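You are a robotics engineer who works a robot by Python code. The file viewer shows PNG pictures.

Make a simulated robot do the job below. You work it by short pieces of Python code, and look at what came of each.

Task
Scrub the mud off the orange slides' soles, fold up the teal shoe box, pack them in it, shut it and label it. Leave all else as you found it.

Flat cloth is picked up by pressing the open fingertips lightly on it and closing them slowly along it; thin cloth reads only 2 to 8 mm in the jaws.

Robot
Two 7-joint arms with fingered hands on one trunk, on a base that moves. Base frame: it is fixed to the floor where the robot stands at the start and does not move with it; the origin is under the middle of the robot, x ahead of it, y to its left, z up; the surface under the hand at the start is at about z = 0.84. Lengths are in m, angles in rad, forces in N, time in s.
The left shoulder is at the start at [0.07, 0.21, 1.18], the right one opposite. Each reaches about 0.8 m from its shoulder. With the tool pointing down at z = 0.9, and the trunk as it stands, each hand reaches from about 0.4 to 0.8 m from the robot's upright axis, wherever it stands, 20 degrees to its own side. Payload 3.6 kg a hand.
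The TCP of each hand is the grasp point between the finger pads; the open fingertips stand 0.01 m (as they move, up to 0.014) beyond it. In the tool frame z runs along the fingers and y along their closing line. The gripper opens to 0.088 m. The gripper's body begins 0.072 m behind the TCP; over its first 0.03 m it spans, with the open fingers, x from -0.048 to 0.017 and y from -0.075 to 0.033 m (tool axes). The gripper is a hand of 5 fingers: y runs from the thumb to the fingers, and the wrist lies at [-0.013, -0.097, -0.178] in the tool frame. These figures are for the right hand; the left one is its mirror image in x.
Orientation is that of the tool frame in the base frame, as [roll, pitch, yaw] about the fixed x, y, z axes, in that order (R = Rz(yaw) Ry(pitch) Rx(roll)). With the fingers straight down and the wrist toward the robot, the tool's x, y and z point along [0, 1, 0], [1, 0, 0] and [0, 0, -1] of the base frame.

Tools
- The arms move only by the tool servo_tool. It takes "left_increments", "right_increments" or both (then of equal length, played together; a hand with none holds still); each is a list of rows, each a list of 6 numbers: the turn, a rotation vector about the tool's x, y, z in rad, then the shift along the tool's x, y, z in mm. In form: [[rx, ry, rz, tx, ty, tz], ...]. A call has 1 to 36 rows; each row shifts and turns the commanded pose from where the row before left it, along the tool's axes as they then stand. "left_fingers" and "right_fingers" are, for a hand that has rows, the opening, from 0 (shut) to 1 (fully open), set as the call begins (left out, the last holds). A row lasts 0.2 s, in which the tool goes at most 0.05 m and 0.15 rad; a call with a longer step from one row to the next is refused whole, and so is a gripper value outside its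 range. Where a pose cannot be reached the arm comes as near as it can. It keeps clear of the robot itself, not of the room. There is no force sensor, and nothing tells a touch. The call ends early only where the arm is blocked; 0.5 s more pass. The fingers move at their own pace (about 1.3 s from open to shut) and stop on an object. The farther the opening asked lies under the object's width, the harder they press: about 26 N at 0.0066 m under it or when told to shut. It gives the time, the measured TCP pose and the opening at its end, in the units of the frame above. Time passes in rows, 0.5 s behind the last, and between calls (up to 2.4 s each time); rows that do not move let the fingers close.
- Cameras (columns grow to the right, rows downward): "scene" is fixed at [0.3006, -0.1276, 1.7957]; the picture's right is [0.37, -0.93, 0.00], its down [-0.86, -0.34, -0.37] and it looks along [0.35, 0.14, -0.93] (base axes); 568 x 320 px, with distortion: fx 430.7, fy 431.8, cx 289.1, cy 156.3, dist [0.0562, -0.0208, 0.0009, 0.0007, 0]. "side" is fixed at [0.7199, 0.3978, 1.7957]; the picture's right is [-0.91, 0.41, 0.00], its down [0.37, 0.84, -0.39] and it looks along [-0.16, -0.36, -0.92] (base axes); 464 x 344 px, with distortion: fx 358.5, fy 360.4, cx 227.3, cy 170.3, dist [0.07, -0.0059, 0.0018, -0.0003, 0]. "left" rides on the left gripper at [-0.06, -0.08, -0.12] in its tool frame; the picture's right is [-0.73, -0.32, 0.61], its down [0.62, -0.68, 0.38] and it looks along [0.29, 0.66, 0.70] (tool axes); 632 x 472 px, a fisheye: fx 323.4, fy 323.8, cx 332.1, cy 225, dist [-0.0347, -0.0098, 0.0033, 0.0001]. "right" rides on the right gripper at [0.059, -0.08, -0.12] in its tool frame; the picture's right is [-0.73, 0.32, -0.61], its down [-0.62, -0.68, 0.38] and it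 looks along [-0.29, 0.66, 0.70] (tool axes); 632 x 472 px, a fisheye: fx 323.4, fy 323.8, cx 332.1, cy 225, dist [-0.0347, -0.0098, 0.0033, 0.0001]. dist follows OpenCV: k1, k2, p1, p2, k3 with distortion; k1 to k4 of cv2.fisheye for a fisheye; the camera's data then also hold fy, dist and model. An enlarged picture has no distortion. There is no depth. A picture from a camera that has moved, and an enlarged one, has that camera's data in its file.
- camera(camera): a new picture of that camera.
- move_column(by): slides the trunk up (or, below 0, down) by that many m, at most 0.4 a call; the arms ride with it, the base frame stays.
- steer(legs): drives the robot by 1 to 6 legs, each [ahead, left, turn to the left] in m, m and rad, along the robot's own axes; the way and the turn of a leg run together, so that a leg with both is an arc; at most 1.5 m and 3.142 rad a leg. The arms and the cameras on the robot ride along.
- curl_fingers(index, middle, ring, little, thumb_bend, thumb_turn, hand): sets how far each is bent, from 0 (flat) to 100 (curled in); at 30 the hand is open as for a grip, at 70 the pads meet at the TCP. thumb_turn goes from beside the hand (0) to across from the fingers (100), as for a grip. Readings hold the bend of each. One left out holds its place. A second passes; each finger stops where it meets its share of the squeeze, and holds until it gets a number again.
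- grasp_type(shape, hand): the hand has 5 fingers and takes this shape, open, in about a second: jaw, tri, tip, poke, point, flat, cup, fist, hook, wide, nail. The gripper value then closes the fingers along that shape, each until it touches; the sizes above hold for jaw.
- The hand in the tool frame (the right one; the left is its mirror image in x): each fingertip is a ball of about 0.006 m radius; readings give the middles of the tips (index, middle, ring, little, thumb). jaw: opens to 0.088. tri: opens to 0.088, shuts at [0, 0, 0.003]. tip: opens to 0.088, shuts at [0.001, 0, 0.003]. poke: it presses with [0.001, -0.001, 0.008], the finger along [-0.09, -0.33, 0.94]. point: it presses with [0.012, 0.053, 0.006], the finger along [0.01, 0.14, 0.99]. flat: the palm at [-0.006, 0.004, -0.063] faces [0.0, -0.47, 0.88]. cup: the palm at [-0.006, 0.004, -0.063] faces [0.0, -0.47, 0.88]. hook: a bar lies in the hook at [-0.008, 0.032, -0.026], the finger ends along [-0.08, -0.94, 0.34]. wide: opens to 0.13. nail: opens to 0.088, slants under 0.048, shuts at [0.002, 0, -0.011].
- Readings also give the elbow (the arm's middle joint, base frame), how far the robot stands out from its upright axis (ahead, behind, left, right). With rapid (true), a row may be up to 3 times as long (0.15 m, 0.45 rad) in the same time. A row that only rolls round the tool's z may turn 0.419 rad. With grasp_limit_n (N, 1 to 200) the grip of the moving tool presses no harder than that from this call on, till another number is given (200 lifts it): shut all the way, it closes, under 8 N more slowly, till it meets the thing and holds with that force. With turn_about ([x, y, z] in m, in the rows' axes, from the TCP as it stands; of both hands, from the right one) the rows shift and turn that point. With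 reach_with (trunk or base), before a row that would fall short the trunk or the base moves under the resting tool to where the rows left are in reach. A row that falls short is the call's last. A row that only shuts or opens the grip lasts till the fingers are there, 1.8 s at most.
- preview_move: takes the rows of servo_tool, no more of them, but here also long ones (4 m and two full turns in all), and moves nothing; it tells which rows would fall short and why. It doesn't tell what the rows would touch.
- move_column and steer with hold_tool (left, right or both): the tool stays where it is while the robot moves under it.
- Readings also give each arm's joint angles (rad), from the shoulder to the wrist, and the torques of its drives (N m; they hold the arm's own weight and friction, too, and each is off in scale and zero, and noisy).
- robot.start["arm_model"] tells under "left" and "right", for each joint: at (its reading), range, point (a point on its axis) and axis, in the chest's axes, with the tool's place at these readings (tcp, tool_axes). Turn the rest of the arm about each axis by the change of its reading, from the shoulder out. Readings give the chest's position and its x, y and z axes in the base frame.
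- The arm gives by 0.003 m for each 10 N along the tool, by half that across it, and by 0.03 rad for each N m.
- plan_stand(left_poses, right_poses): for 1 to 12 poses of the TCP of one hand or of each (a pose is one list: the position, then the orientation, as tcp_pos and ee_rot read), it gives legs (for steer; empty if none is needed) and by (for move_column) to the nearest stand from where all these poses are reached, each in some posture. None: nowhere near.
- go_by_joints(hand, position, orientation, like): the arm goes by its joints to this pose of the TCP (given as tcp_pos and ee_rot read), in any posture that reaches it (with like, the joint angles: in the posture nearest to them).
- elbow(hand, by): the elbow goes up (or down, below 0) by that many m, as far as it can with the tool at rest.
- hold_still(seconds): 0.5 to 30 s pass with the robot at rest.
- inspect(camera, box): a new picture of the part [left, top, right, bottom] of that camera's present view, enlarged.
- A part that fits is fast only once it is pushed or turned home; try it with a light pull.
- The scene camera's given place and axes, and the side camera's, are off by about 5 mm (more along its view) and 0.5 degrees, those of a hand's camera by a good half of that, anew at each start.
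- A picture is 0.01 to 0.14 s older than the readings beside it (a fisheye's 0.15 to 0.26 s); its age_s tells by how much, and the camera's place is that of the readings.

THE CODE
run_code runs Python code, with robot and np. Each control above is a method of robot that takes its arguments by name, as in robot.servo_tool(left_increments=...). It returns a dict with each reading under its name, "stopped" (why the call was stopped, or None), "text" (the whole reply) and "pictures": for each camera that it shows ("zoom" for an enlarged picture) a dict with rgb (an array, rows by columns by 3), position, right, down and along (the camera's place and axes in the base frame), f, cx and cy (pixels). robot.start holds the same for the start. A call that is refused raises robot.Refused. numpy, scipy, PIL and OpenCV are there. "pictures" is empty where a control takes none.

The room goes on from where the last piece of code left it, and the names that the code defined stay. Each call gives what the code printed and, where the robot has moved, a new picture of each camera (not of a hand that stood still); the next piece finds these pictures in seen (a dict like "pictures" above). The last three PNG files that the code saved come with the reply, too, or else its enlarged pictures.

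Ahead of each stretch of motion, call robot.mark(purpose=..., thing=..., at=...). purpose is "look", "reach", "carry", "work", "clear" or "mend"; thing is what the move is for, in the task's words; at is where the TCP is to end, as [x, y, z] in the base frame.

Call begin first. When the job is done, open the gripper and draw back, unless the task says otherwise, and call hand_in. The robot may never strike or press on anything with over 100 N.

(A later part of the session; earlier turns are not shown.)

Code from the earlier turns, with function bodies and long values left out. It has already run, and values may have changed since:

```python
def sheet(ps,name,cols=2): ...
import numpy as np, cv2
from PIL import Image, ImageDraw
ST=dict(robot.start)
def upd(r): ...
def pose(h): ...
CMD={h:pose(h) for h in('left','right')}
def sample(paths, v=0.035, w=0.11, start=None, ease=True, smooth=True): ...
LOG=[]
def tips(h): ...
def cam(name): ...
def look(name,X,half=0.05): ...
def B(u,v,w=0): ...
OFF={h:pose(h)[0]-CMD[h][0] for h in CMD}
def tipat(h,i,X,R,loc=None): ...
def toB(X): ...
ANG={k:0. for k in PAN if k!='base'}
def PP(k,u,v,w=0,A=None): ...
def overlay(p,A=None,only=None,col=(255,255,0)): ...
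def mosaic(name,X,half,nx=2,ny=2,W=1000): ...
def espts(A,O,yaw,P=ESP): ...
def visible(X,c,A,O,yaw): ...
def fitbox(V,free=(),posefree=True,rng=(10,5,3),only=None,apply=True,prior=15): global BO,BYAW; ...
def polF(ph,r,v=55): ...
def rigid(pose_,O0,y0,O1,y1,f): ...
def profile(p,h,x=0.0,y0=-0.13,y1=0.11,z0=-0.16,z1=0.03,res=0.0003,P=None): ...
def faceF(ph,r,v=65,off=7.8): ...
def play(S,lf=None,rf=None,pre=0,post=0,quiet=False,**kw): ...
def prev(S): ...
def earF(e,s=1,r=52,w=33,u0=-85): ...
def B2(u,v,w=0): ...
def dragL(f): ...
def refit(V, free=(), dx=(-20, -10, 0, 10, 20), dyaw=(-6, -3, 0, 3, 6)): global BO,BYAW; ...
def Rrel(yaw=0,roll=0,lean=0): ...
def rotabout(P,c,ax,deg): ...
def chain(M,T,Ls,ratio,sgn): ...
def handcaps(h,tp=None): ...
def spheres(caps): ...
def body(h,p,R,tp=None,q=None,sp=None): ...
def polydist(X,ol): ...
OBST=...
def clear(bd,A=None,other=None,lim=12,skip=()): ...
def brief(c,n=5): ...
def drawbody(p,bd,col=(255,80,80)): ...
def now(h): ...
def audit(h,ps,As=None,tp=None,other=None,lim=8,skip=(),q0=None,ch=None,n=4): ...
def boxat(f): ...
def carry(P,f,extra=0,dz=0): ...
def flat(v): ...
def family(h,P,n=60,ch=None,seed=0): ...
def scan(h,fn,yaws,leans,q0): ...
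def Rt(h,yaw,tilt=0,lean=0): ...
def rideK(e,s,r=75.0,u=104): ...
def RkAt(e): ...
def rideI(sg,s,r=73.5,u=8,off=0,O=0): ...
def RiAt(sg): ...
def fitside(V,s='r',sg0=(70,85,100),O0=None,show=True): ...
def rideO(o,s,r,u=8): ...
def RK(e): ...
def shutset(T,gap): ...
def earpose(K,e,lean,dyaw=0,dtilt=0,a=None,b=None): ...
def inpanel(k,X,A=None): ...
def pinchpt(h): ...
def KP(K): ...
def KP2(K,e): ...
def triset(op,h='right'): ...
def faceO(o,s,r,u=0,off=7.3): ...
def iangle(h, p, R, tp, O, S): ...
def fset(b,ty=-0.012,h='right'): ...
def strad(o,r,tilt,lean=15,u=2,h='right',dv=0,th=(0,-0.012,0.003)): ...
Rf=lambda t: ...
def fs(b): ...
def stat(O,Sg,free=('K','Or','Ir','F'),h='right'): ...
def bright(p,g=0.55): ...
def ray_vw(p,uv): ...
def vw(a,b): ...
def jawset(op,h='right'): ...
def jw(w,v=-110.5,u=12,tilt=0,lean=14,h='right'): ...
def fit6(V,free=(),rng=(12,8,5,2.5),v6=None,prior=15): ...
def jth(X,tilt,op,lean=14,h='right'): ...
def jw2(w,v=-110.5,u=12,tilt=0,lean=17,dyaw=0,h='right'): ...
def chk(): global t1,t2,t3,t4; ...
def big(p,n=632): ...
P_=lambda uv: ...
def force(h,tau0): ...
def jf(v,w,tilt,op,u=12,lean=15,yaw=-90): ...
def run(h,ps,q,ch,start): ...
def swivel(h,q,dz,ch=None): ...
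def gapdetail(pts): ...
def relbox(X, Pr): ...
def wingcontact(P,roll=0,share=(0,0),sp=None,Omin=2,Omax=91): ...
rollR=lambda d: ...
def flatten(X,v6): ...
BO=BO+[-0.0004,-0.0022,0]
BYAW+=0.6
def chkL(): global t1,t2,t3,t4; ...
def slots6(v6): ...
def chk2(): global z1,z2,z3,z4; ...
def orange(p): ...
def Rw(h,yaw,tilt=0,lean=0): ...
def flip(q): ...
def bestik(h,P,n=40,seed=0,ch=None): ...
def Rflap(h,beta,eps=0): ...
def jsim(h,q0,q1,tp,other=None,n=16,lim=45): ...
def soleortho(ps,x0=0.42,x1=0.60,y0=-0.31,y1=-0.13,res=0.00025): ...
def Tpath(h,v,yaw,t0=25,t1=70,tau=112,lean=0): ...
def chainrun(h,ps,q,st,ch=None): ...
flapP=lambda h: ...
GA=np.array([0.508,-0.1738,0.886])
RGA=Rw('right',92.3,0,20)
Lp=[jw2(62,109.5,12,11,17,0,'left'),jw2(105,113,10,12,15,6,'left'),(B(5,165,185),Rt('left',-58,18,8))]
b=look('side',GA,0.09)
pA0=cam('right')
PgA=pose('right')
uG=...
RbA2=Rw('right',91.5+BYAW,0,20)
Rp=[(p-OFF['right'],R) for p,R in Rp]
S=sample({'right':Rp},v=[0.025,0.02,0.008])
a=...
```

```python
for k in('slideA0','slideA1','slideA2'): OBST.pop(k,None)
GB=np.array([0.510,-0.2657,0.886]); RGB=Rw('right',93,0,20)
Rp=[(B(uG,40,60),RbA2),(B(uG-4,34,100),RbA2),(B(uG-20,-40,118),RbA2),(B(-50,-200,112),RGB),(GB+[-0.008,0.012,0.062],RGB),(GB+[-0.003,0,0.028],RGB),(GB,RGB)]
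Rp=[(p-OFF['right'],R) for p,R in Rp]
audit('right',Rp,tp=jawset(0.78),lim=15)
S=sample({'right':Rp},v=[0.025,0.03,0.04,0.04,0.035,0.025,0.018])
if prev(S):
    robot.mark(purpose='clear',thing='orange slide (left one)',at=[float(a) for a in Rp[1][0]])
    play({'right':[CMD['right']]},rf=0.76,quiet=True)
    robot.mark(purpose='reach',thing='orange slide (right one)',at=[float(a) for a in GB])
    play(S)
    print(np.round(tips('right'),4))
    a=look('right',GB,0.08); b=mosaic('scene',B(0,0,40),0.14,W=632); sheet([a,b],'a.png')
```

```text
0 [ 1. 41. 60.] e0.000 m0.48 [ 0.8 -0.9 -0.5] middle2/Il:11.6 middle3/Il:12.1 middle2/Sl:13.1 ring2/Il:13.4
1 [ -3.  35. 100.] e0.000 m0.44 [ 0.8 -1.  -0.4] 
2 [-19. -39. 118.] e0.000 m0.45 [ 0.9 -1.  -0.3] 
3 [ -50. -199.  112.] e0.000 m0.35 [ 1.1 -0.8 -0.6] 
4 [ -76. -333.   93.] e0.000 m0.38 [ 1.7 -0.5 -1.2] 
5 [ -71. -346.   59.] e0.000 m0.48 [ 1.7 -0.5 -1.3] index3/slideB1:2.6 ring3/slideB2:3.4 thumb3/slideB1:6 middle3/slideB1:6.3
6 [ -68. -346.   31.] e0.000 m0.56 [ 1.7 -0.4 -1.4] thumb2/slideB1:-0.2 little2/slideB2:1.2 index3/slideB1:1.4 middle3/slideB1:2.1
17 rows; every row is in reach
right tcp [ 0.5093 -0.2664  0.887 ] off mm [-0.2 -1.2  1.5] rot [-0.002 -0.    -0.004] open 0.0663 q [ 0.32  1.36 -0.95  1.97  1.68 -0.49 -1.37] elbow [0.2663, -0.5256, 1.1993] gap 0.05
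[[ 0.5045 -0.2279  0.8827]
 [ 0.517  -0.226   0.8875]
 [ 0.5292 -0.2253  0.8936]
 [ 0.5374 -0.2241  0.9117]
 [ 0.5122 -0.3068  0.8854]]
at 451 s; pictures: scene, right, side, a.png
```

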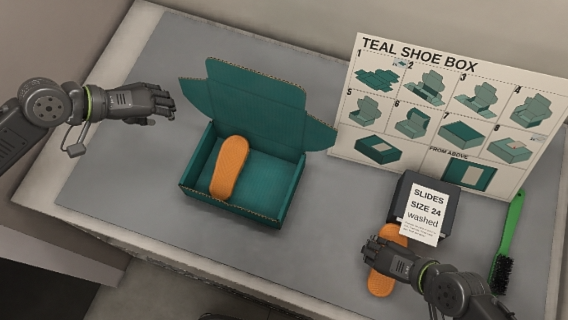

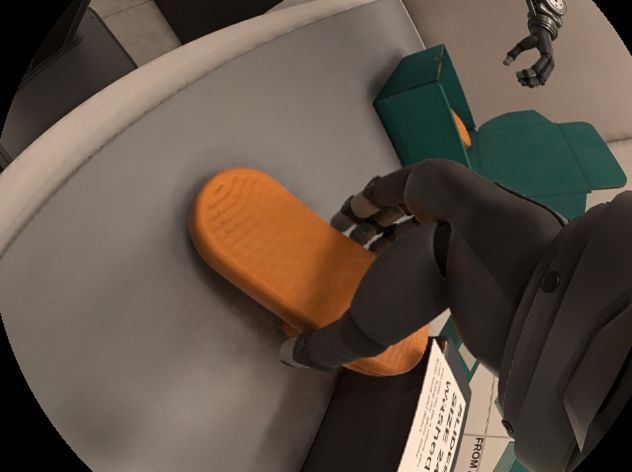

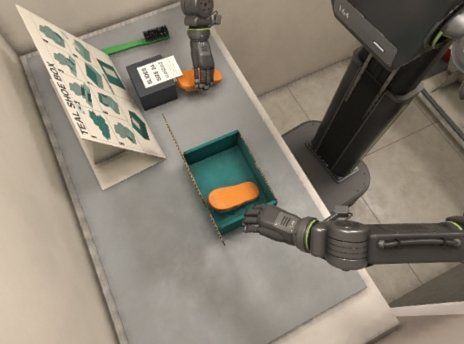

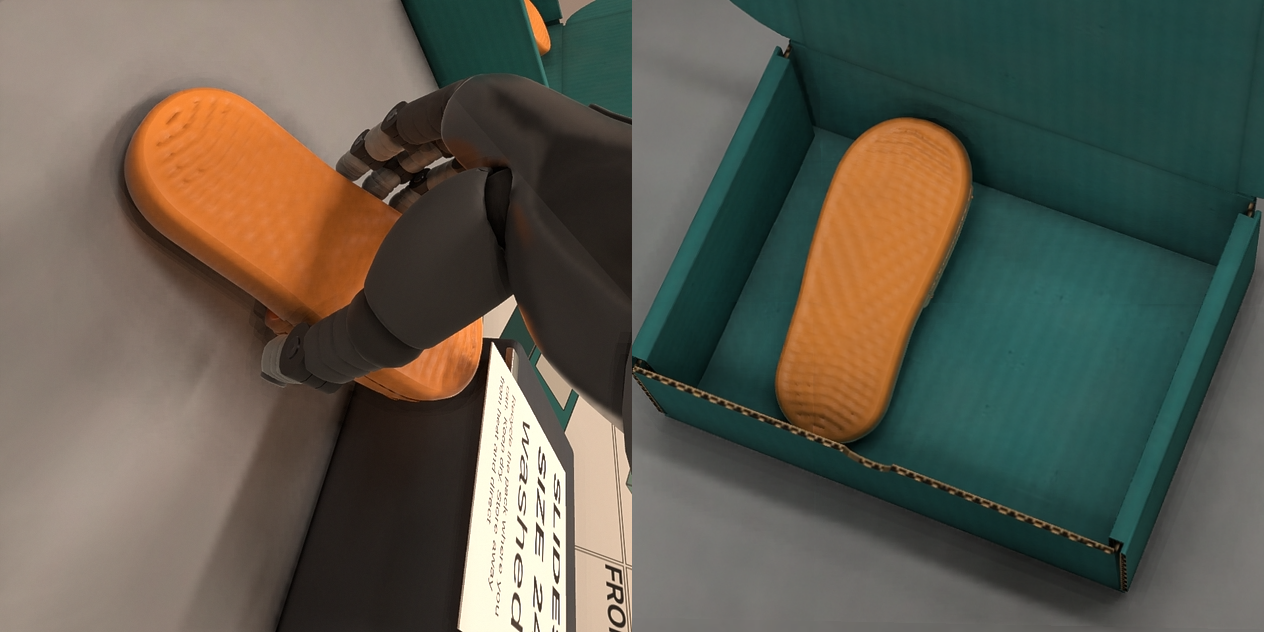

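```python
pB0=cam('right'); PgB=pose('right')
robot.mark(purpose='reach',thing='orange slide (right one)',at=[float(a) for a in GB])
play({'right':[CMD['right']]},rf=0.0,grasp_limit_n=16); print(ST['right_bend'])
for i,(uc,hu,top) in enumerate(((-46,24,31),(0,23,49),(50,28,66))): OBST['inA%d'%i]=(B(uc,40,top/2),np.array([hu,28 if i<2 else 32,top/2])/1000)
if 0.044<ST['right_opening']<0.064:
    RbB=Rw('right',90.5+BYAW,0,20); uB=78-(0.583-PgB[0][0])*1000; vB=-42
    Rp=[(GB+[-0.016,0.022,0.004],RGB),(GB+[-0.022,0.05,0.04],RGB),(GB+[-0.005,0.11,0.105],RGB),(B(uB-12,-130,142),RbB),(B(uB,-58,138),RbB),(B(uB+1,vB,120),RbB)]
    Rp=[(p-OFF['right'],R) for p,R in Rp]
    audit('right',Rp+[(B(uB,vB,33.5),RbB)],tp=jawset(0.68),lim=15,other=now('left'),skip=('slideB0','slideB1','slideB2'))
    S=sample({'right':Rp},v=[0.014,0.03,0.035,0.035,0.03,0.02])
    if prev(S):
        robot.mark(purpose='carry',thing='orange slide (right one) into the shoe box',at=[float(a) for a in B(uB,vB,33.5)])
        play(S,post=1)
    pB2=cam('right'); im=pB2['rgb'].copy()
    cv2.drawContours(im,cv2.findContours(orange(pB0),cv2.RETR_EXTERNAL,cv2.CHAIN_APPROX_NONE)[0],-1,(0,255,0),1)
    Image.fromarray(im).resize((1264,944),Image.LANCZOS).save('a.png')
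```

```text
right tcp [ 0.509  -0.2661  0.8873] off mm [-0.5 -0.9  1.8] rot [-0.001  0.    -0.004] open 0.0531 q [ 0.32  1.36 -0.95  1.97  1.67 -0.49 -1.37] elbow [0.2661, -0.5286, 1.2005] gap 0.05
[50.0, 49.0, 49.0, 48.0, 43.0, 99.0]
0 [ -84. -323.   35.] e0.000 m0.47 [ 1.5 -0.5 -1.2] 
1 [ -89. -295.   71.] e0.000 m0.34 [ 1.3 -0.6 -0.9] 
2 [ -71. -236.  136.] e0.000 m0.25 [ 1.2 -0.8 -0.7] 
3 [  -8. -129.  142.] e0.000 m0.40 [ 1.1 -1.  -0.5] 
4 [  4. -57. 138.] e0.000 m0.42 [ 1.  -1.  -0.4] 
5 [  5. -41. 120.] e0.000 m0.48 [ 1.  -0.9 -0.4] 
6 [  4. -42.  33.] e0.000 m0.65 [ 0.9 -0.8 -0.4] ring2/inA2:2.3 ring3/inA2:2.8 middle2/inA1:4.3 middle3/inA1:4.8
15 rows; every row is in reach
right tcp [0.5761 0.0402 0.9735] off mm [ 0.9 -0.5 -0.8] rot [-0.001 -0.002  0.004] open 0.0487 q [ 0.83  0.47 -1.06  1.81  0.9  -1.08 -0.48] elbow [0.4153, -0.3234, 1.0942] gap 0.18
at 457 s; pictures: scene, right, side, a.png
```

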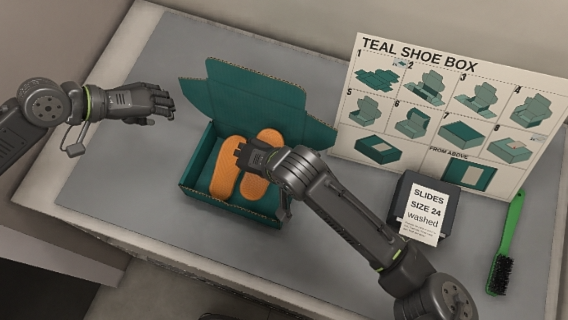

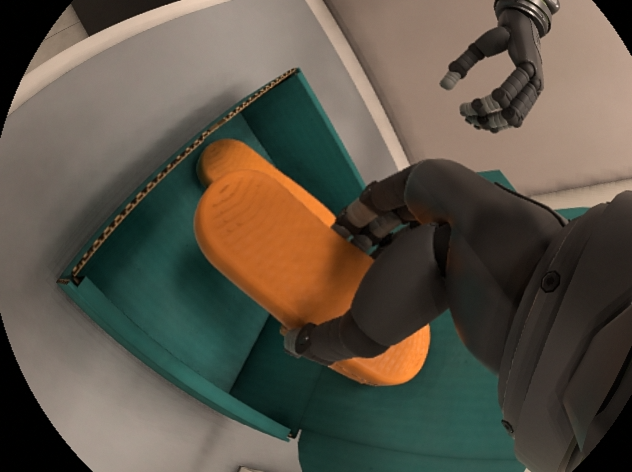

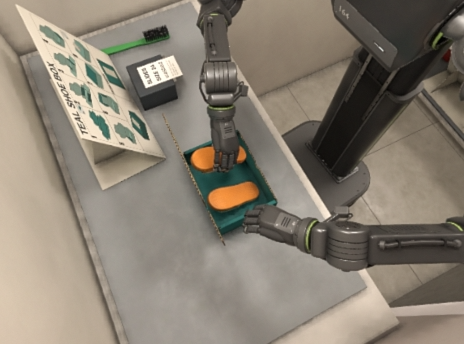

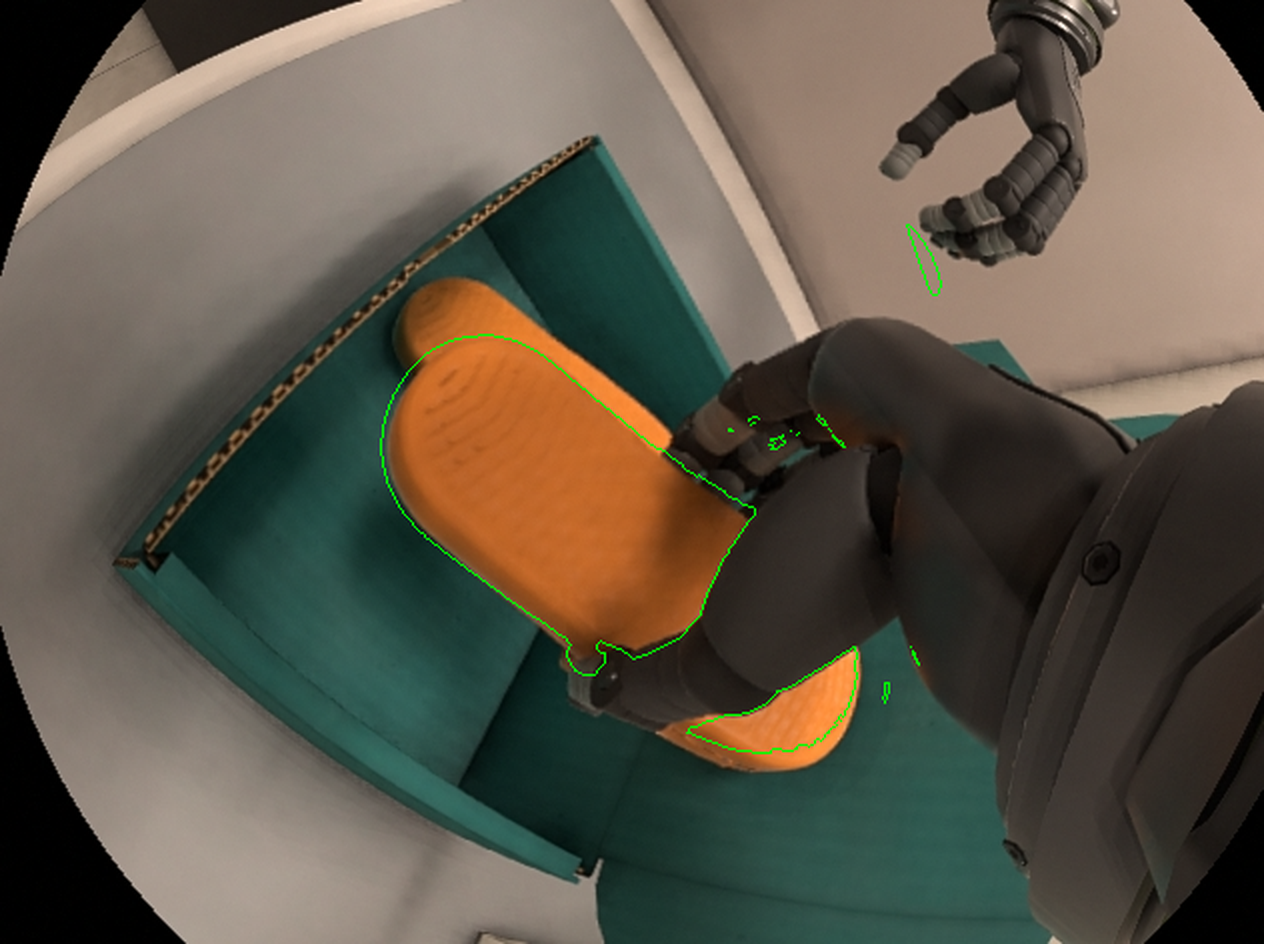

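```python
for k in('slideB0','slideB1','slideB2'): OBST.pop(k,None)
vB=-42.5
Rp=[(B(uB,vB,80),RbB),(B(uB-1,vB,45),RbB),(B(uB-1,vB,33.5),RbB)]
Rp=[(p-OFF['right'],R) for p,R in Rp]
S=sample({'right':Rp},v=[0.025,0.02,0.008])
if prev(S):
    robot.mark(purpose='carry',thing='orange slide (right one) into the shoe box',at=[float(a) for a in B(uB-1,vB,33.5)])
    play(S)
    if abs(pose('right')[0][2]-B(0,0,34.5)[2])<0.003:
        robot.mark(purpose='clear',thing='orange slide (right one)',at=[float(a) for a in B(uB-1,vB,33.5)])
        play({'right':[CMD['right']]},rf=0.7)
    a=mosaic('side',B(0,0,40),0.14,W=700); b=look('left',B(0,0,40),0.12); sheet([a,b],'a.png')
```

```text
6 rows; every row is in reach
right tcp [0.5727 0.0408 0.8897] off mm [-0.5  0.7  1.9] rot [-0.001 -0.002  0.004] open 0.0482 q [ 0.71  0.44 -1.12  1.65  0.83 -0.89 -0.57] elbow [0.39, -0.3191, 1.068] gap 0.14
right tcp [0.5738 0.0393 0.8869] off mm [ 0.6 -0.8 -0.9] rot [-0.001 -0.002  0.004] open 0.0612 q [ 0.71  0.44 -1.12  1.65  0.83 -0.89 -0.57] elbow [0.39, -0.3191, 1.068] gap 0.14
at 459 s; pictures: scene, right, side, a.png
```

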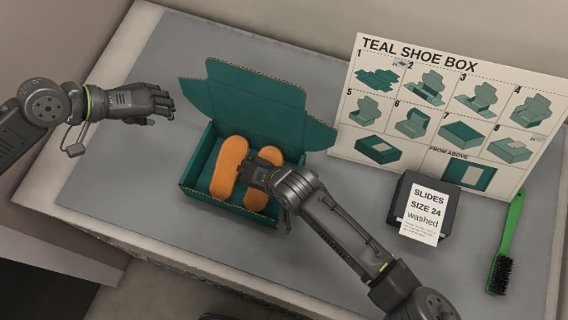

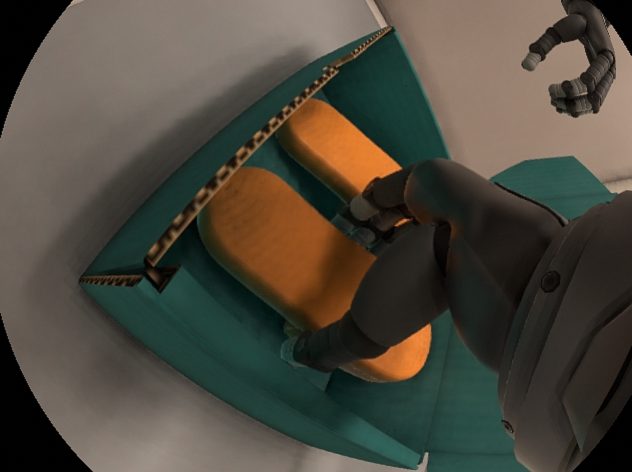

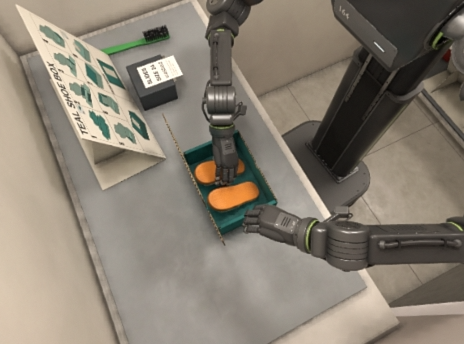

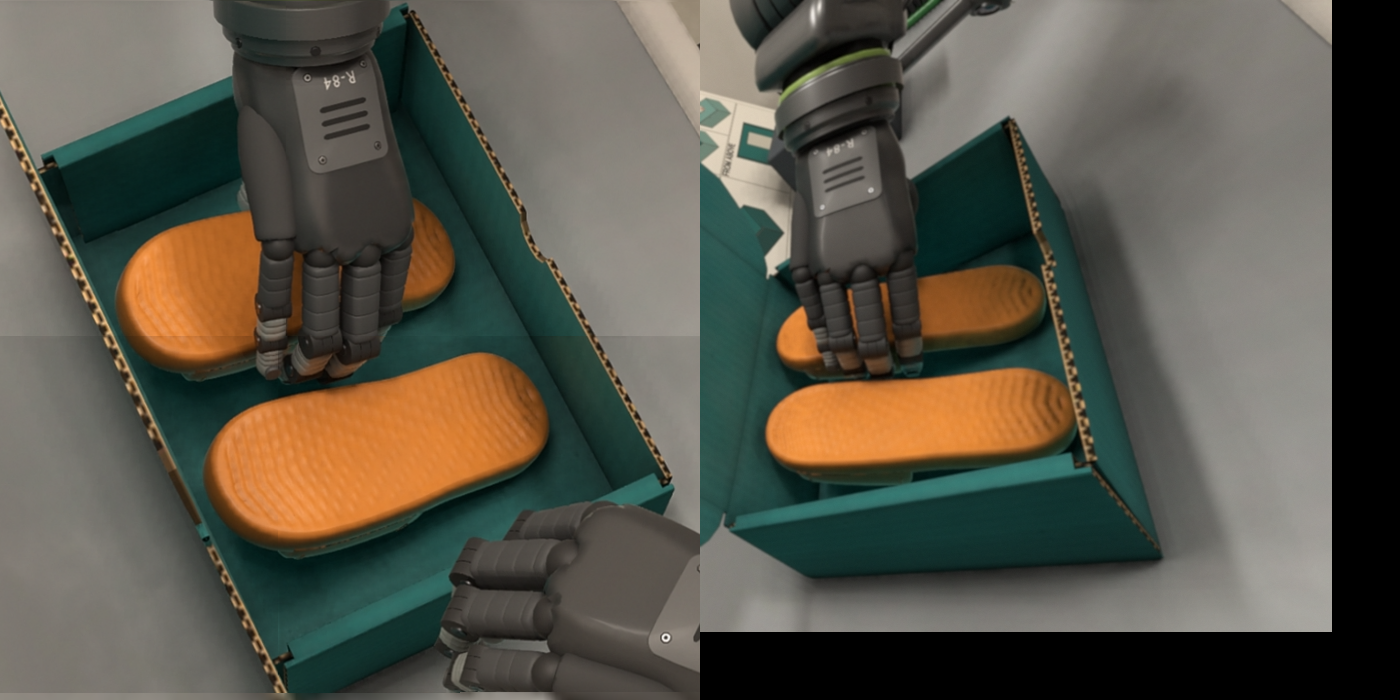

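```python
robot.mark(purpose='reach',thing='teal shoe box: front flap of the lid',at=[float(a) for a in PP('T',367,50,-1.3)])
r=upd(robot.grasp_type(shape='tip',hand='left')); print(ST['left_fingertips'],ST['left_bend'],ST['left_opening']); TIPL=np.array(ST['left_fingertips'])
V=[mosaic(c,B(50,0,140),0.24,W=800) for c in('scene','side')]; pl=cam('left')
fitbox(V+[pl],free=('K','D','T','dfl','dfr'),rng=(6,4,2.5),prior=4); print(BO,BYAW)
sheet([overlay(p) for p in V],'a.png'); Image.fromarray(overlay(big(pl,2) if False else pl)['rgb']).resize((1264,944)).save('b.png')
print(np.round(toB(PP('T',379,0)),1))
print([ (l['clock'],l['left_shape'],l['right_shape']) for l in LOG if 'tip' in (l['left_shape'],l['right_shape'])][:3])
```

```text
[[0.0, 0.049, 0.0025], [0.0071, -0.0022, -0.0361], [0.0214, -0.0056, -0.0437], [0.0304, -0.0086, -0.0483], [-0.0002, -0.0495, 0.0016]] [30.0, 90.0, 93.0, 93.0, 33.0, 97.0] 0.0832
fit shift [ 0.48 -0.58 -0.12] {'K': (86.3, '0/0'), 'D': (-0.6, '0/0'), 'T': (-0.6, '80/96'), 'dfl': (0.8, '33/45'), 'dfr': (-1.7, '42/59')} inl 266/448
[0.5698 0.0815 0.8548] 1.2976212091895696
[102.5   0.  298.1]
[]
at 460 s; pictures: scene, left, side, a.png, b.png
```

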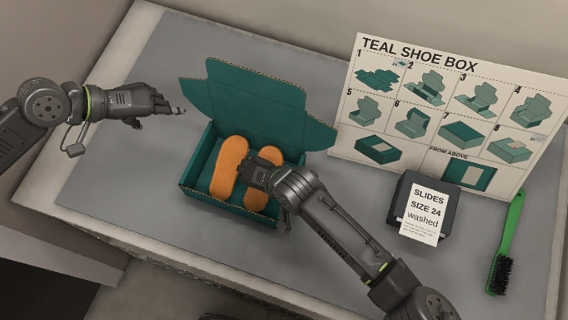

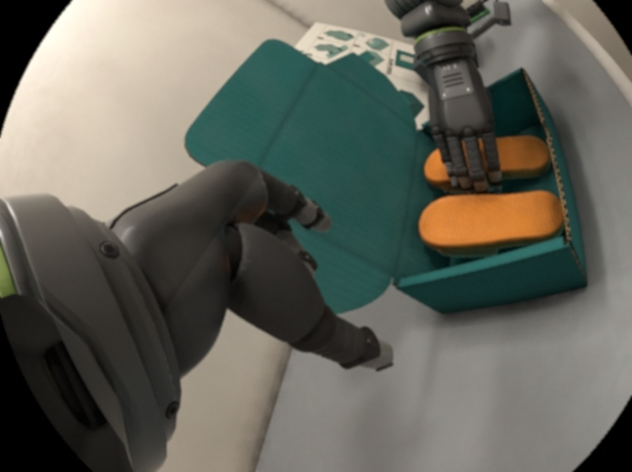

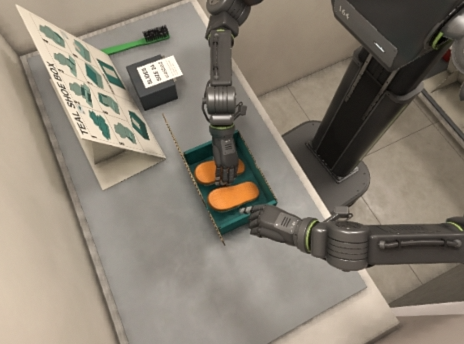

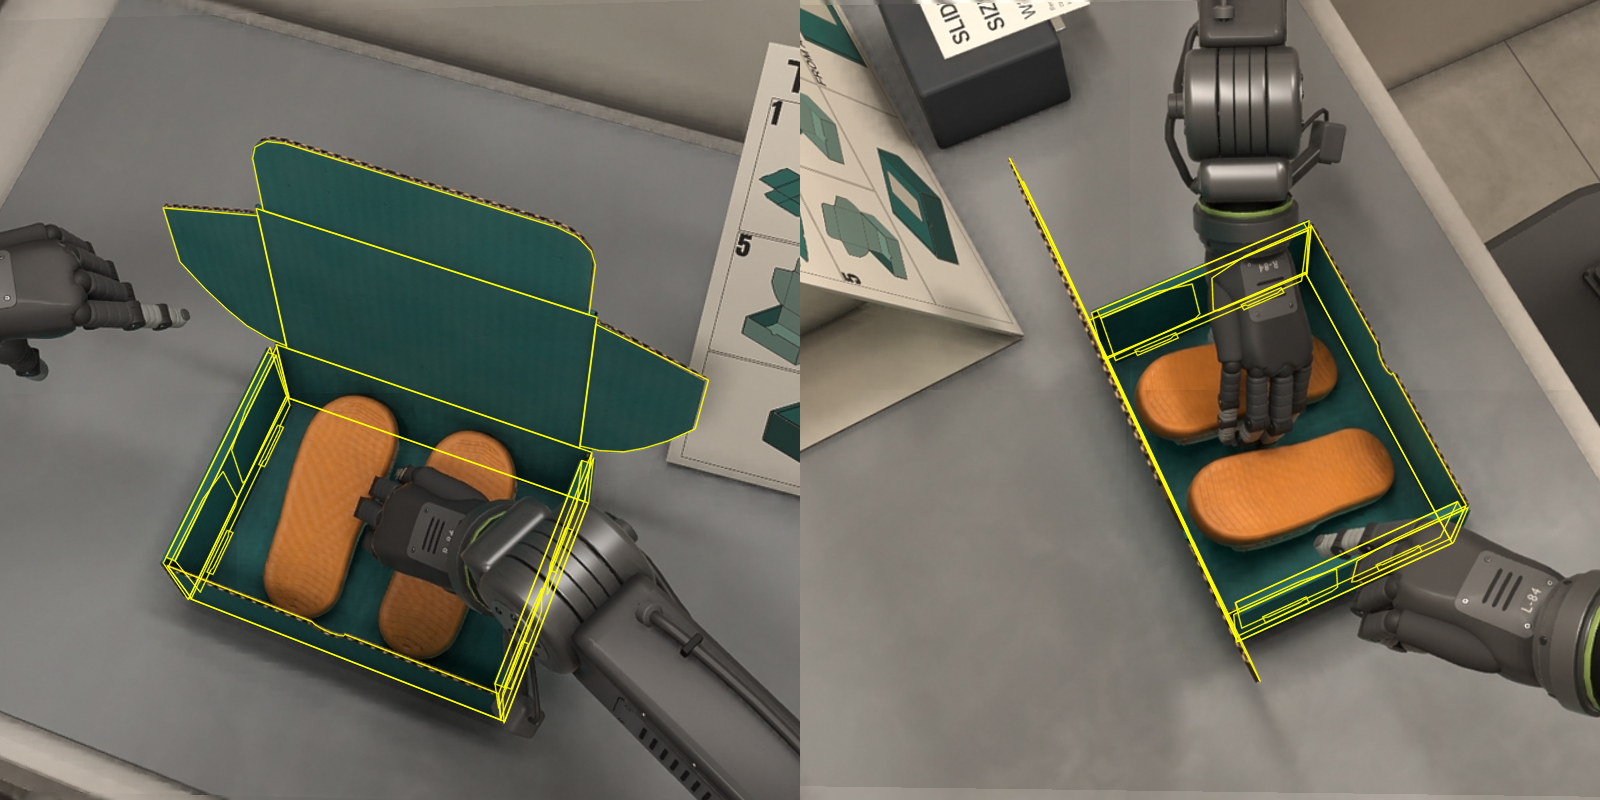

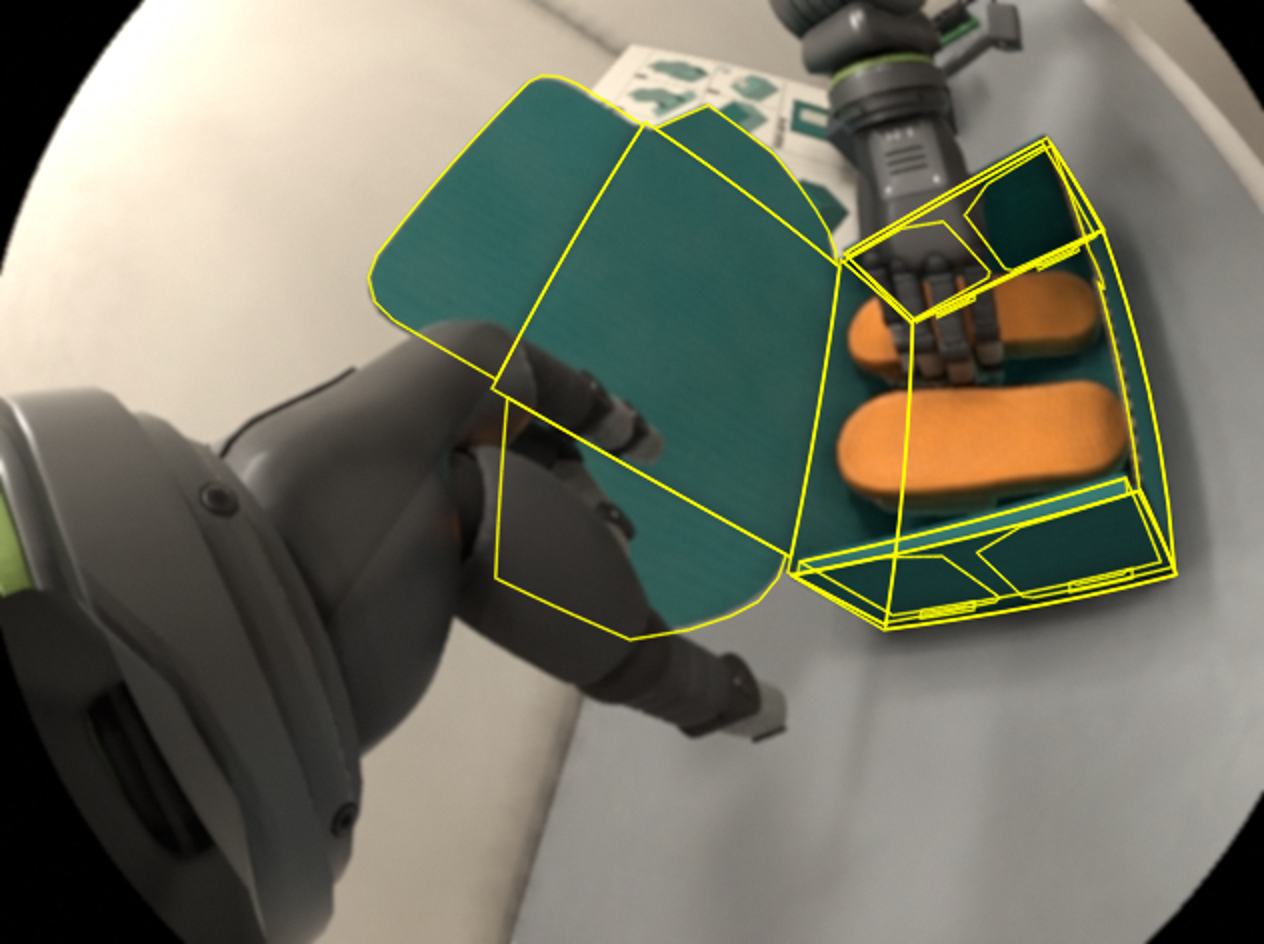

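```python
def tipset(op,h='left'):
    T=TIPL.copy(); y=0.007+0.0425*op; T[0]=[0,y,0.003]; T[4]=[0,-y,0.003]
    if h=='right': T[:,0]*=-1
    return T
D0=ANG['D']
def TP(tau,dD,tilt,lean,v=45,r=55,back=0):
    A={'T':tau,'D':D0+dD}; R=Rt('left',0,tilt,lean); X=PP('T',310+r,v,-1.3,A=A)
    return tipat('left',0,X-R[:,2]*back/1000,R,[0,0,0.003]),A
fold=[(0,0,12),(22,0,30),(45,-2,45),(68,-5,58),(90,-8,68),(112,-11,76)]
for lean in(0,-12,-25):
    ps=[(B(30,140,280),Rt('left',-30,14,lean/2)),(B(80,70,335),Rt('left',-5,12,lean)),TP(0,0,12,lean,back=32)[0]]+[TP(a,b,c,lean)[0] for a,b,c in fold]
    print(lean,end=' '); chainrun('left',ps,np.array(ST['left_joint angles']),CMD['left'])
lean=-20
audit('left',[TP(a,b,c,lean)[0] for a,b,c in fold],As=[TP(a,b,c,lean)[1] for a,b,c in fold],tp=tipset(0.02),other=now('right'),lim=25,n=6)
```

```text
0 left 0.36/0.02/0.000 0.09/0.04/0.000 0.10/0.10/0.000 0.17/0.10/0.000 0.19/0.08/0.000 0.18/0.07/0.000 0.18/0.07/0.000 0.21/0.08/0.000 0.23/0.09/0.000 [ 0.78  0.66 -1.43  1.81 -1.23 -1.18  1.98] [0.27 0.36 1.1 ]
-12 left 0.38/0.03/0.000 0.18/0.04/0.000 0.18/0.09/0.000 0.24/0.09/0.000 0.28/0.07/0.000 0.39/0.06/0.000 0.39/0.06/0.000 0.49/0.09/0.000 0.63/0.11/0.000 [ 0.44  0.63 -0.95  1.79 -1.55 -0.69  2.2 ] [0.22 0.35 1.05]
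-25 left 0.38/0.03/0.000 0.33/0.03/0.000 0.35/0.08/0.000 0.40/0.08/0.000 0.45/0.06/0.000 0.45/0.06/0.000 0.46/0.07/0.000 0.56/0.13/0.000 0.57/0.09/0.000 [ 0.11  0.17 -0.21  1.72 -0.69  0.33  1.09] [0.17 0.23 0.98]
0 [101.  46. 287.] e0.000 m0.29 [ 0.9 -1.1  0.9] thumb3/T:-0.3 index3/T:0.2 ring2/T:2.2 middle2/T:2.2 middle3/T:2.7 ring3/T:2.7
1 [ 79.  46. 284.] e0.000 m0.51 [ 0.5 -0.9  1.1] thumb3/T:-0.1 index3/T:0.4 ring2/T:1.8 ring3/T:2.3 middle2/T:2.4 middle3/T:2.9
2 [ 66.  46. 274.] e0.000 m0.43 [ 0.  -0.7  1.2] thumb3/T:0 index3/T:0.5 ring2/T:1.4 ring3/T:1.9 middle2/T:3.1 middle3/T:3.6
3 [ 60.  46. 259.] e0.000 m0.47 [-0.4 -0.5  1.3] thumb3/T:0 index3/T:0.5 ring2/T:1.4 ring3/T:1.9 middle2/T:4.1 middle3/T:4.6
4 [ 61.  46. 240.] e0.000 m0.59 [-0.8 -0.1  1.4] thumb3/T:-0.1 index3/T:0.4 ring2/T:2.2 ring3/T:2.7 thumb2/T:5.6 middle2/T:5.9
5 [ 68.  46. 220.] e0.000 m0.45 [-0.9  0.3  1.2] thumb3/T:-0.5 index3/T:0 thumb2/T:3 ring2/T:4 ring3/T:4.5 middle2/T:8.4
at 460 s; pictures: none, as the robot has not moved
```

```python
lean=-12; rT=57
Lp=[(B(25,140,275),Rt('left',-32,14,-4)),(B(75,72,338),Rt('left',-6,12,lean)),TP(0,0,12,lean,r=rT,back=36)[0],TP(0,0,12,lean,r=rT)[0]]
SL=sample({'left':Lp},v=[0.04,0.035,0.02,0.014],w=0.12)['left']
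audit('left',SL,tp={0:tipset(1.0),3:tipset(0.45)},other=now('right'),lim=20,n=3)
P0=CMD['right']; SR=[P0]*5+[(P0[0]+[0,0,-0.001*k],P0[1]) for k in(1,2,3)]; SR+=[SR[-1]]*(len(SL)-len(SR))
S={'left':SL,'right':SR}
if prev(S):
    robot.mark(purpose='reach',thing='teal shoe box: front flap of the lid',at=[float(a) for a in Lp[-1][0]])
    play(S,lf=0.45,rf=0.0,grasp_limit_n=12)
X=pinchpt('left'); print(np.round(toB(tips('left')),1))
a=look('left',X,0.05); b=look('side',X,0.06); sheet([overlay(a,only=('T','D')),overlay(b,only=('T',))],'a.png')
```

```text
0 [  5. 164. 199.] e0.000 m0.55 [ 1.7 -0.9 -0.7] 
1 [ 10. 160. 224.] e0.000 m0.54 [ 1.6 -0.9 -0.5] 
2 [ 15. 152. 248.] e0.000 m0.52 [ 1.5 -0.9 -0.2] 
3 [ 23. 143. 269.] e0.000 m0.48 [ 1.4 -0.9 -0. ] 
4 [ 31. 132. 289.] e0.000 m0.45 [ 1.3 -1.   0.2] 
5 [ 44. 113. 310.] e0.000 m0.42 [ 1.3 -1.   0.4] 
6 [ 59.  93. 329.] e0.000 m0.38 [ 1.2 -1.   0.7] 
7 [ 73.  75. 338.] e0.000 m0.37 [ 1.1 -1.   0.9] 
8 [ 86.  60. 332.] e0.000 m0.37 [ 1.1 -1.   1. ] 
9 [ 94.  52. 321.] e0.000 m0.38 [ 1.  -1.   1.1] 
10 [ 98.  48. 309.] e0.000 m0.41 [ 1.  -1.   1.1] index3/T:18.2
11 [100.  46. 295.] e0.000 m0.43 [ 0.9 -1.   1.2] middle2/T:12.5 middle3/T:13 ring2/T:14.7
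12 [101.  45. 289.] e0.000 m0.43 [ 0.9 -1.   1.2] middle2/T:6 middle3/T:6.5 ring2/T:8.3
13 rows; every row is in reach
left tcp [0.6712 0.1302 1.1408] off mm [ 1.7  1.  -2.7] rot [-0.002 -0.001  0.006] open 0.0395 q [ 1.22  0.64 -1.08  1.78  0.79 -1.2   0.98] elbow [0.3356, 0.3714, 1.2029] gap 0.10
right tcp [0.5751 0.0393 0.8862] off mm [ 1.9 -0.8  1.4] rot [-0.001 -0.003  0.004] open 0.0504 q [ 0.7   0.44 -1.12  1.64  0.83 -0.88 -0.57] elbow [0.392, -0.3174, 1.0684] gap 0.14
[[127.8  45.5 288.3]
 [ 91.8  61.5 321.8]
 [ 87.6  76.9 324.6]
 [ 85.7  86.1 328.8]
 [ 77.9  46.1 278.7]]
at 463 s; pictures: scene, right, left, side, a.png
```

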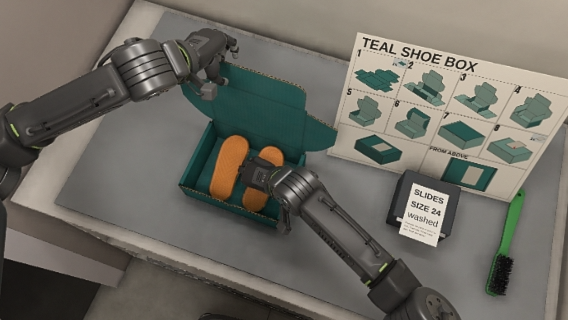

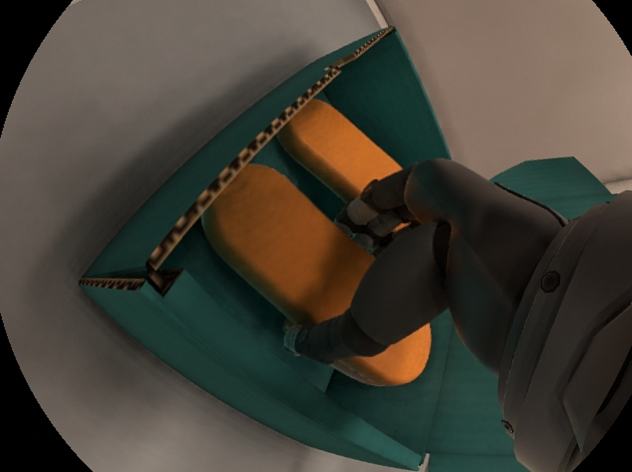

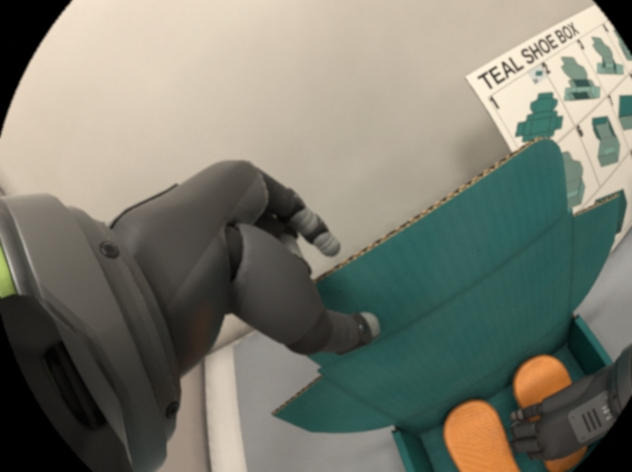

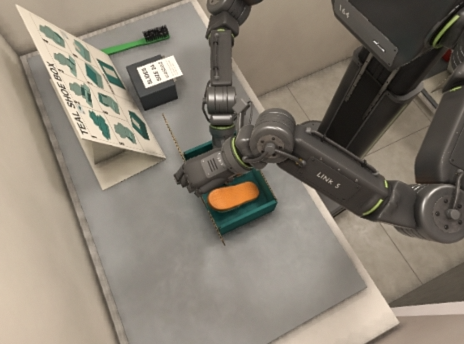

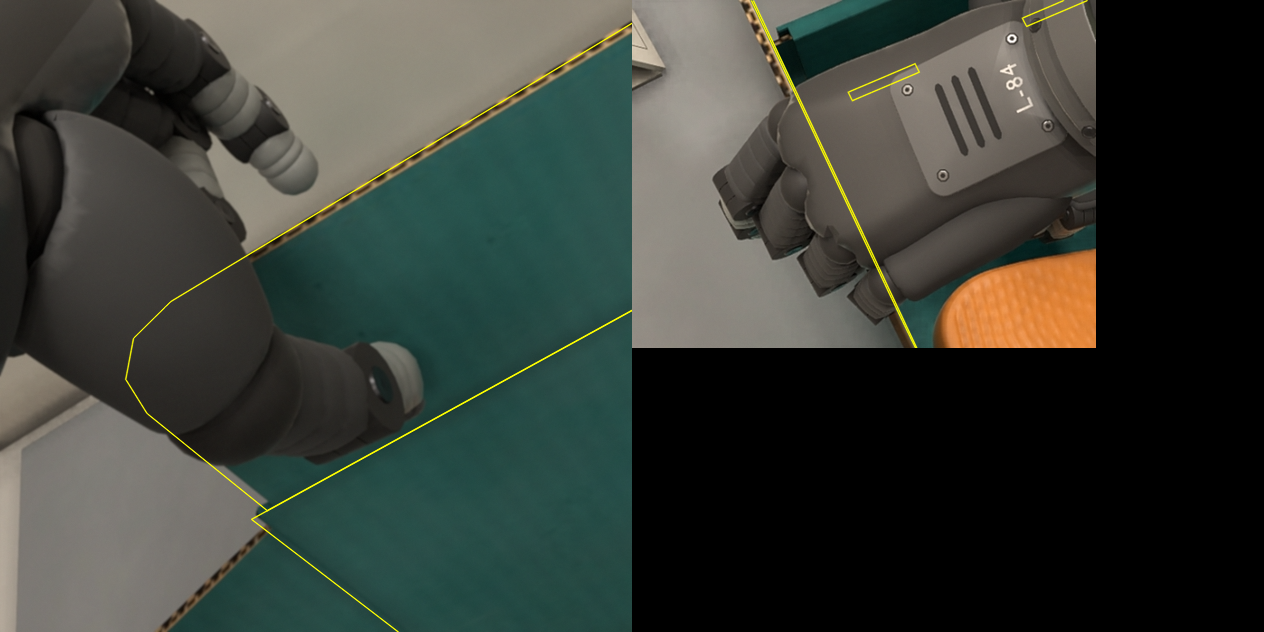

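```python
robot.mark(purpose='work',thing='teal shoe box: fold the front flap of the lid',at=[float(a) for a in TP(112,-11,76,lean,r=55)[0][0]])
play({'left':[CMD['left']]},lf=0.0,grasp_limit_n=12); print(ST['left_bend'],ST['left_fingertips']); print(np.round(toB(tips('left')),1))
if ST['left_opening']<0.008:
    fs_=[(10,0,20),(24,-1,31),(45,-3,45),(68,-6,58),(90,-9,68),(112,-12,76)]
    S=sample({'left':[TP(a,b,c,lean,r=55)[0] for a,b,c in fs_]},v=0.014,w=0.09)
    if prev(S): play(S)
    ANG.update(T=112,D=D0-12)
    V=[mosaic(c,B(50,0,140),0.24,W=800) for c in('scene','side')]; pl=cam('left'); pr=cam('right')
    fitbox(V+[pl,pr],free=('D','T'),rng=(10,5,2.5),prior=8)
    sheet([overlay(p) for p in V],'a.png'); sheet([overlay(pl),overlay(pr)],'b.png')
```

```text
left tcp [0.6715 0.1303 1.1404] off mm [ 2.   1.1 -3.1] rot [-0.002  0.001  0.004] open 0.0009 q [ 1.22  0.64 -1.08  1.78  0.79 -1.2   0.97] elbow [0.3341, 0.3714, 1.202] gap 0.10
[70.0, 100.0, 100.0, 100.0, 69.0, 100.0] [[-0.0003, 0.0041, 0.0032], [0.007, -0.0019, -0.0496], [0.021, -0.0066, -0.0536], [0.0309, -0.0057, -0.0583], [-0.0001, -0.0059, 0.0021]]
[[107.4  45.6 283.4]
 [ 91.1  63.7 331.2]
 [ 86.2  78.2 331.2]
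 [ 86.5  88.9 333.8]
 [ 97.4  45.9 282.4]]
14 rows; every row is in reach
left tcp [0.6384 0.1308 1.0756] off mm [-0.3  2.3  0.9] rot [-0.007 -0.009  0.001] open 0.0002 q [ 0.41  0.61 -0.9   1.79 -1.58 -0.67  2.22] elbow [0.2111, 0.3469, 1.0401] gap 0.11
fit shift [-1.    0.54 -0.08] {'D': (-12.1, '0/0'), 'T': (107.9, '86/136')} inl 329/512
at 470 s; pictures: scene, left, side, a.png, b.png
```

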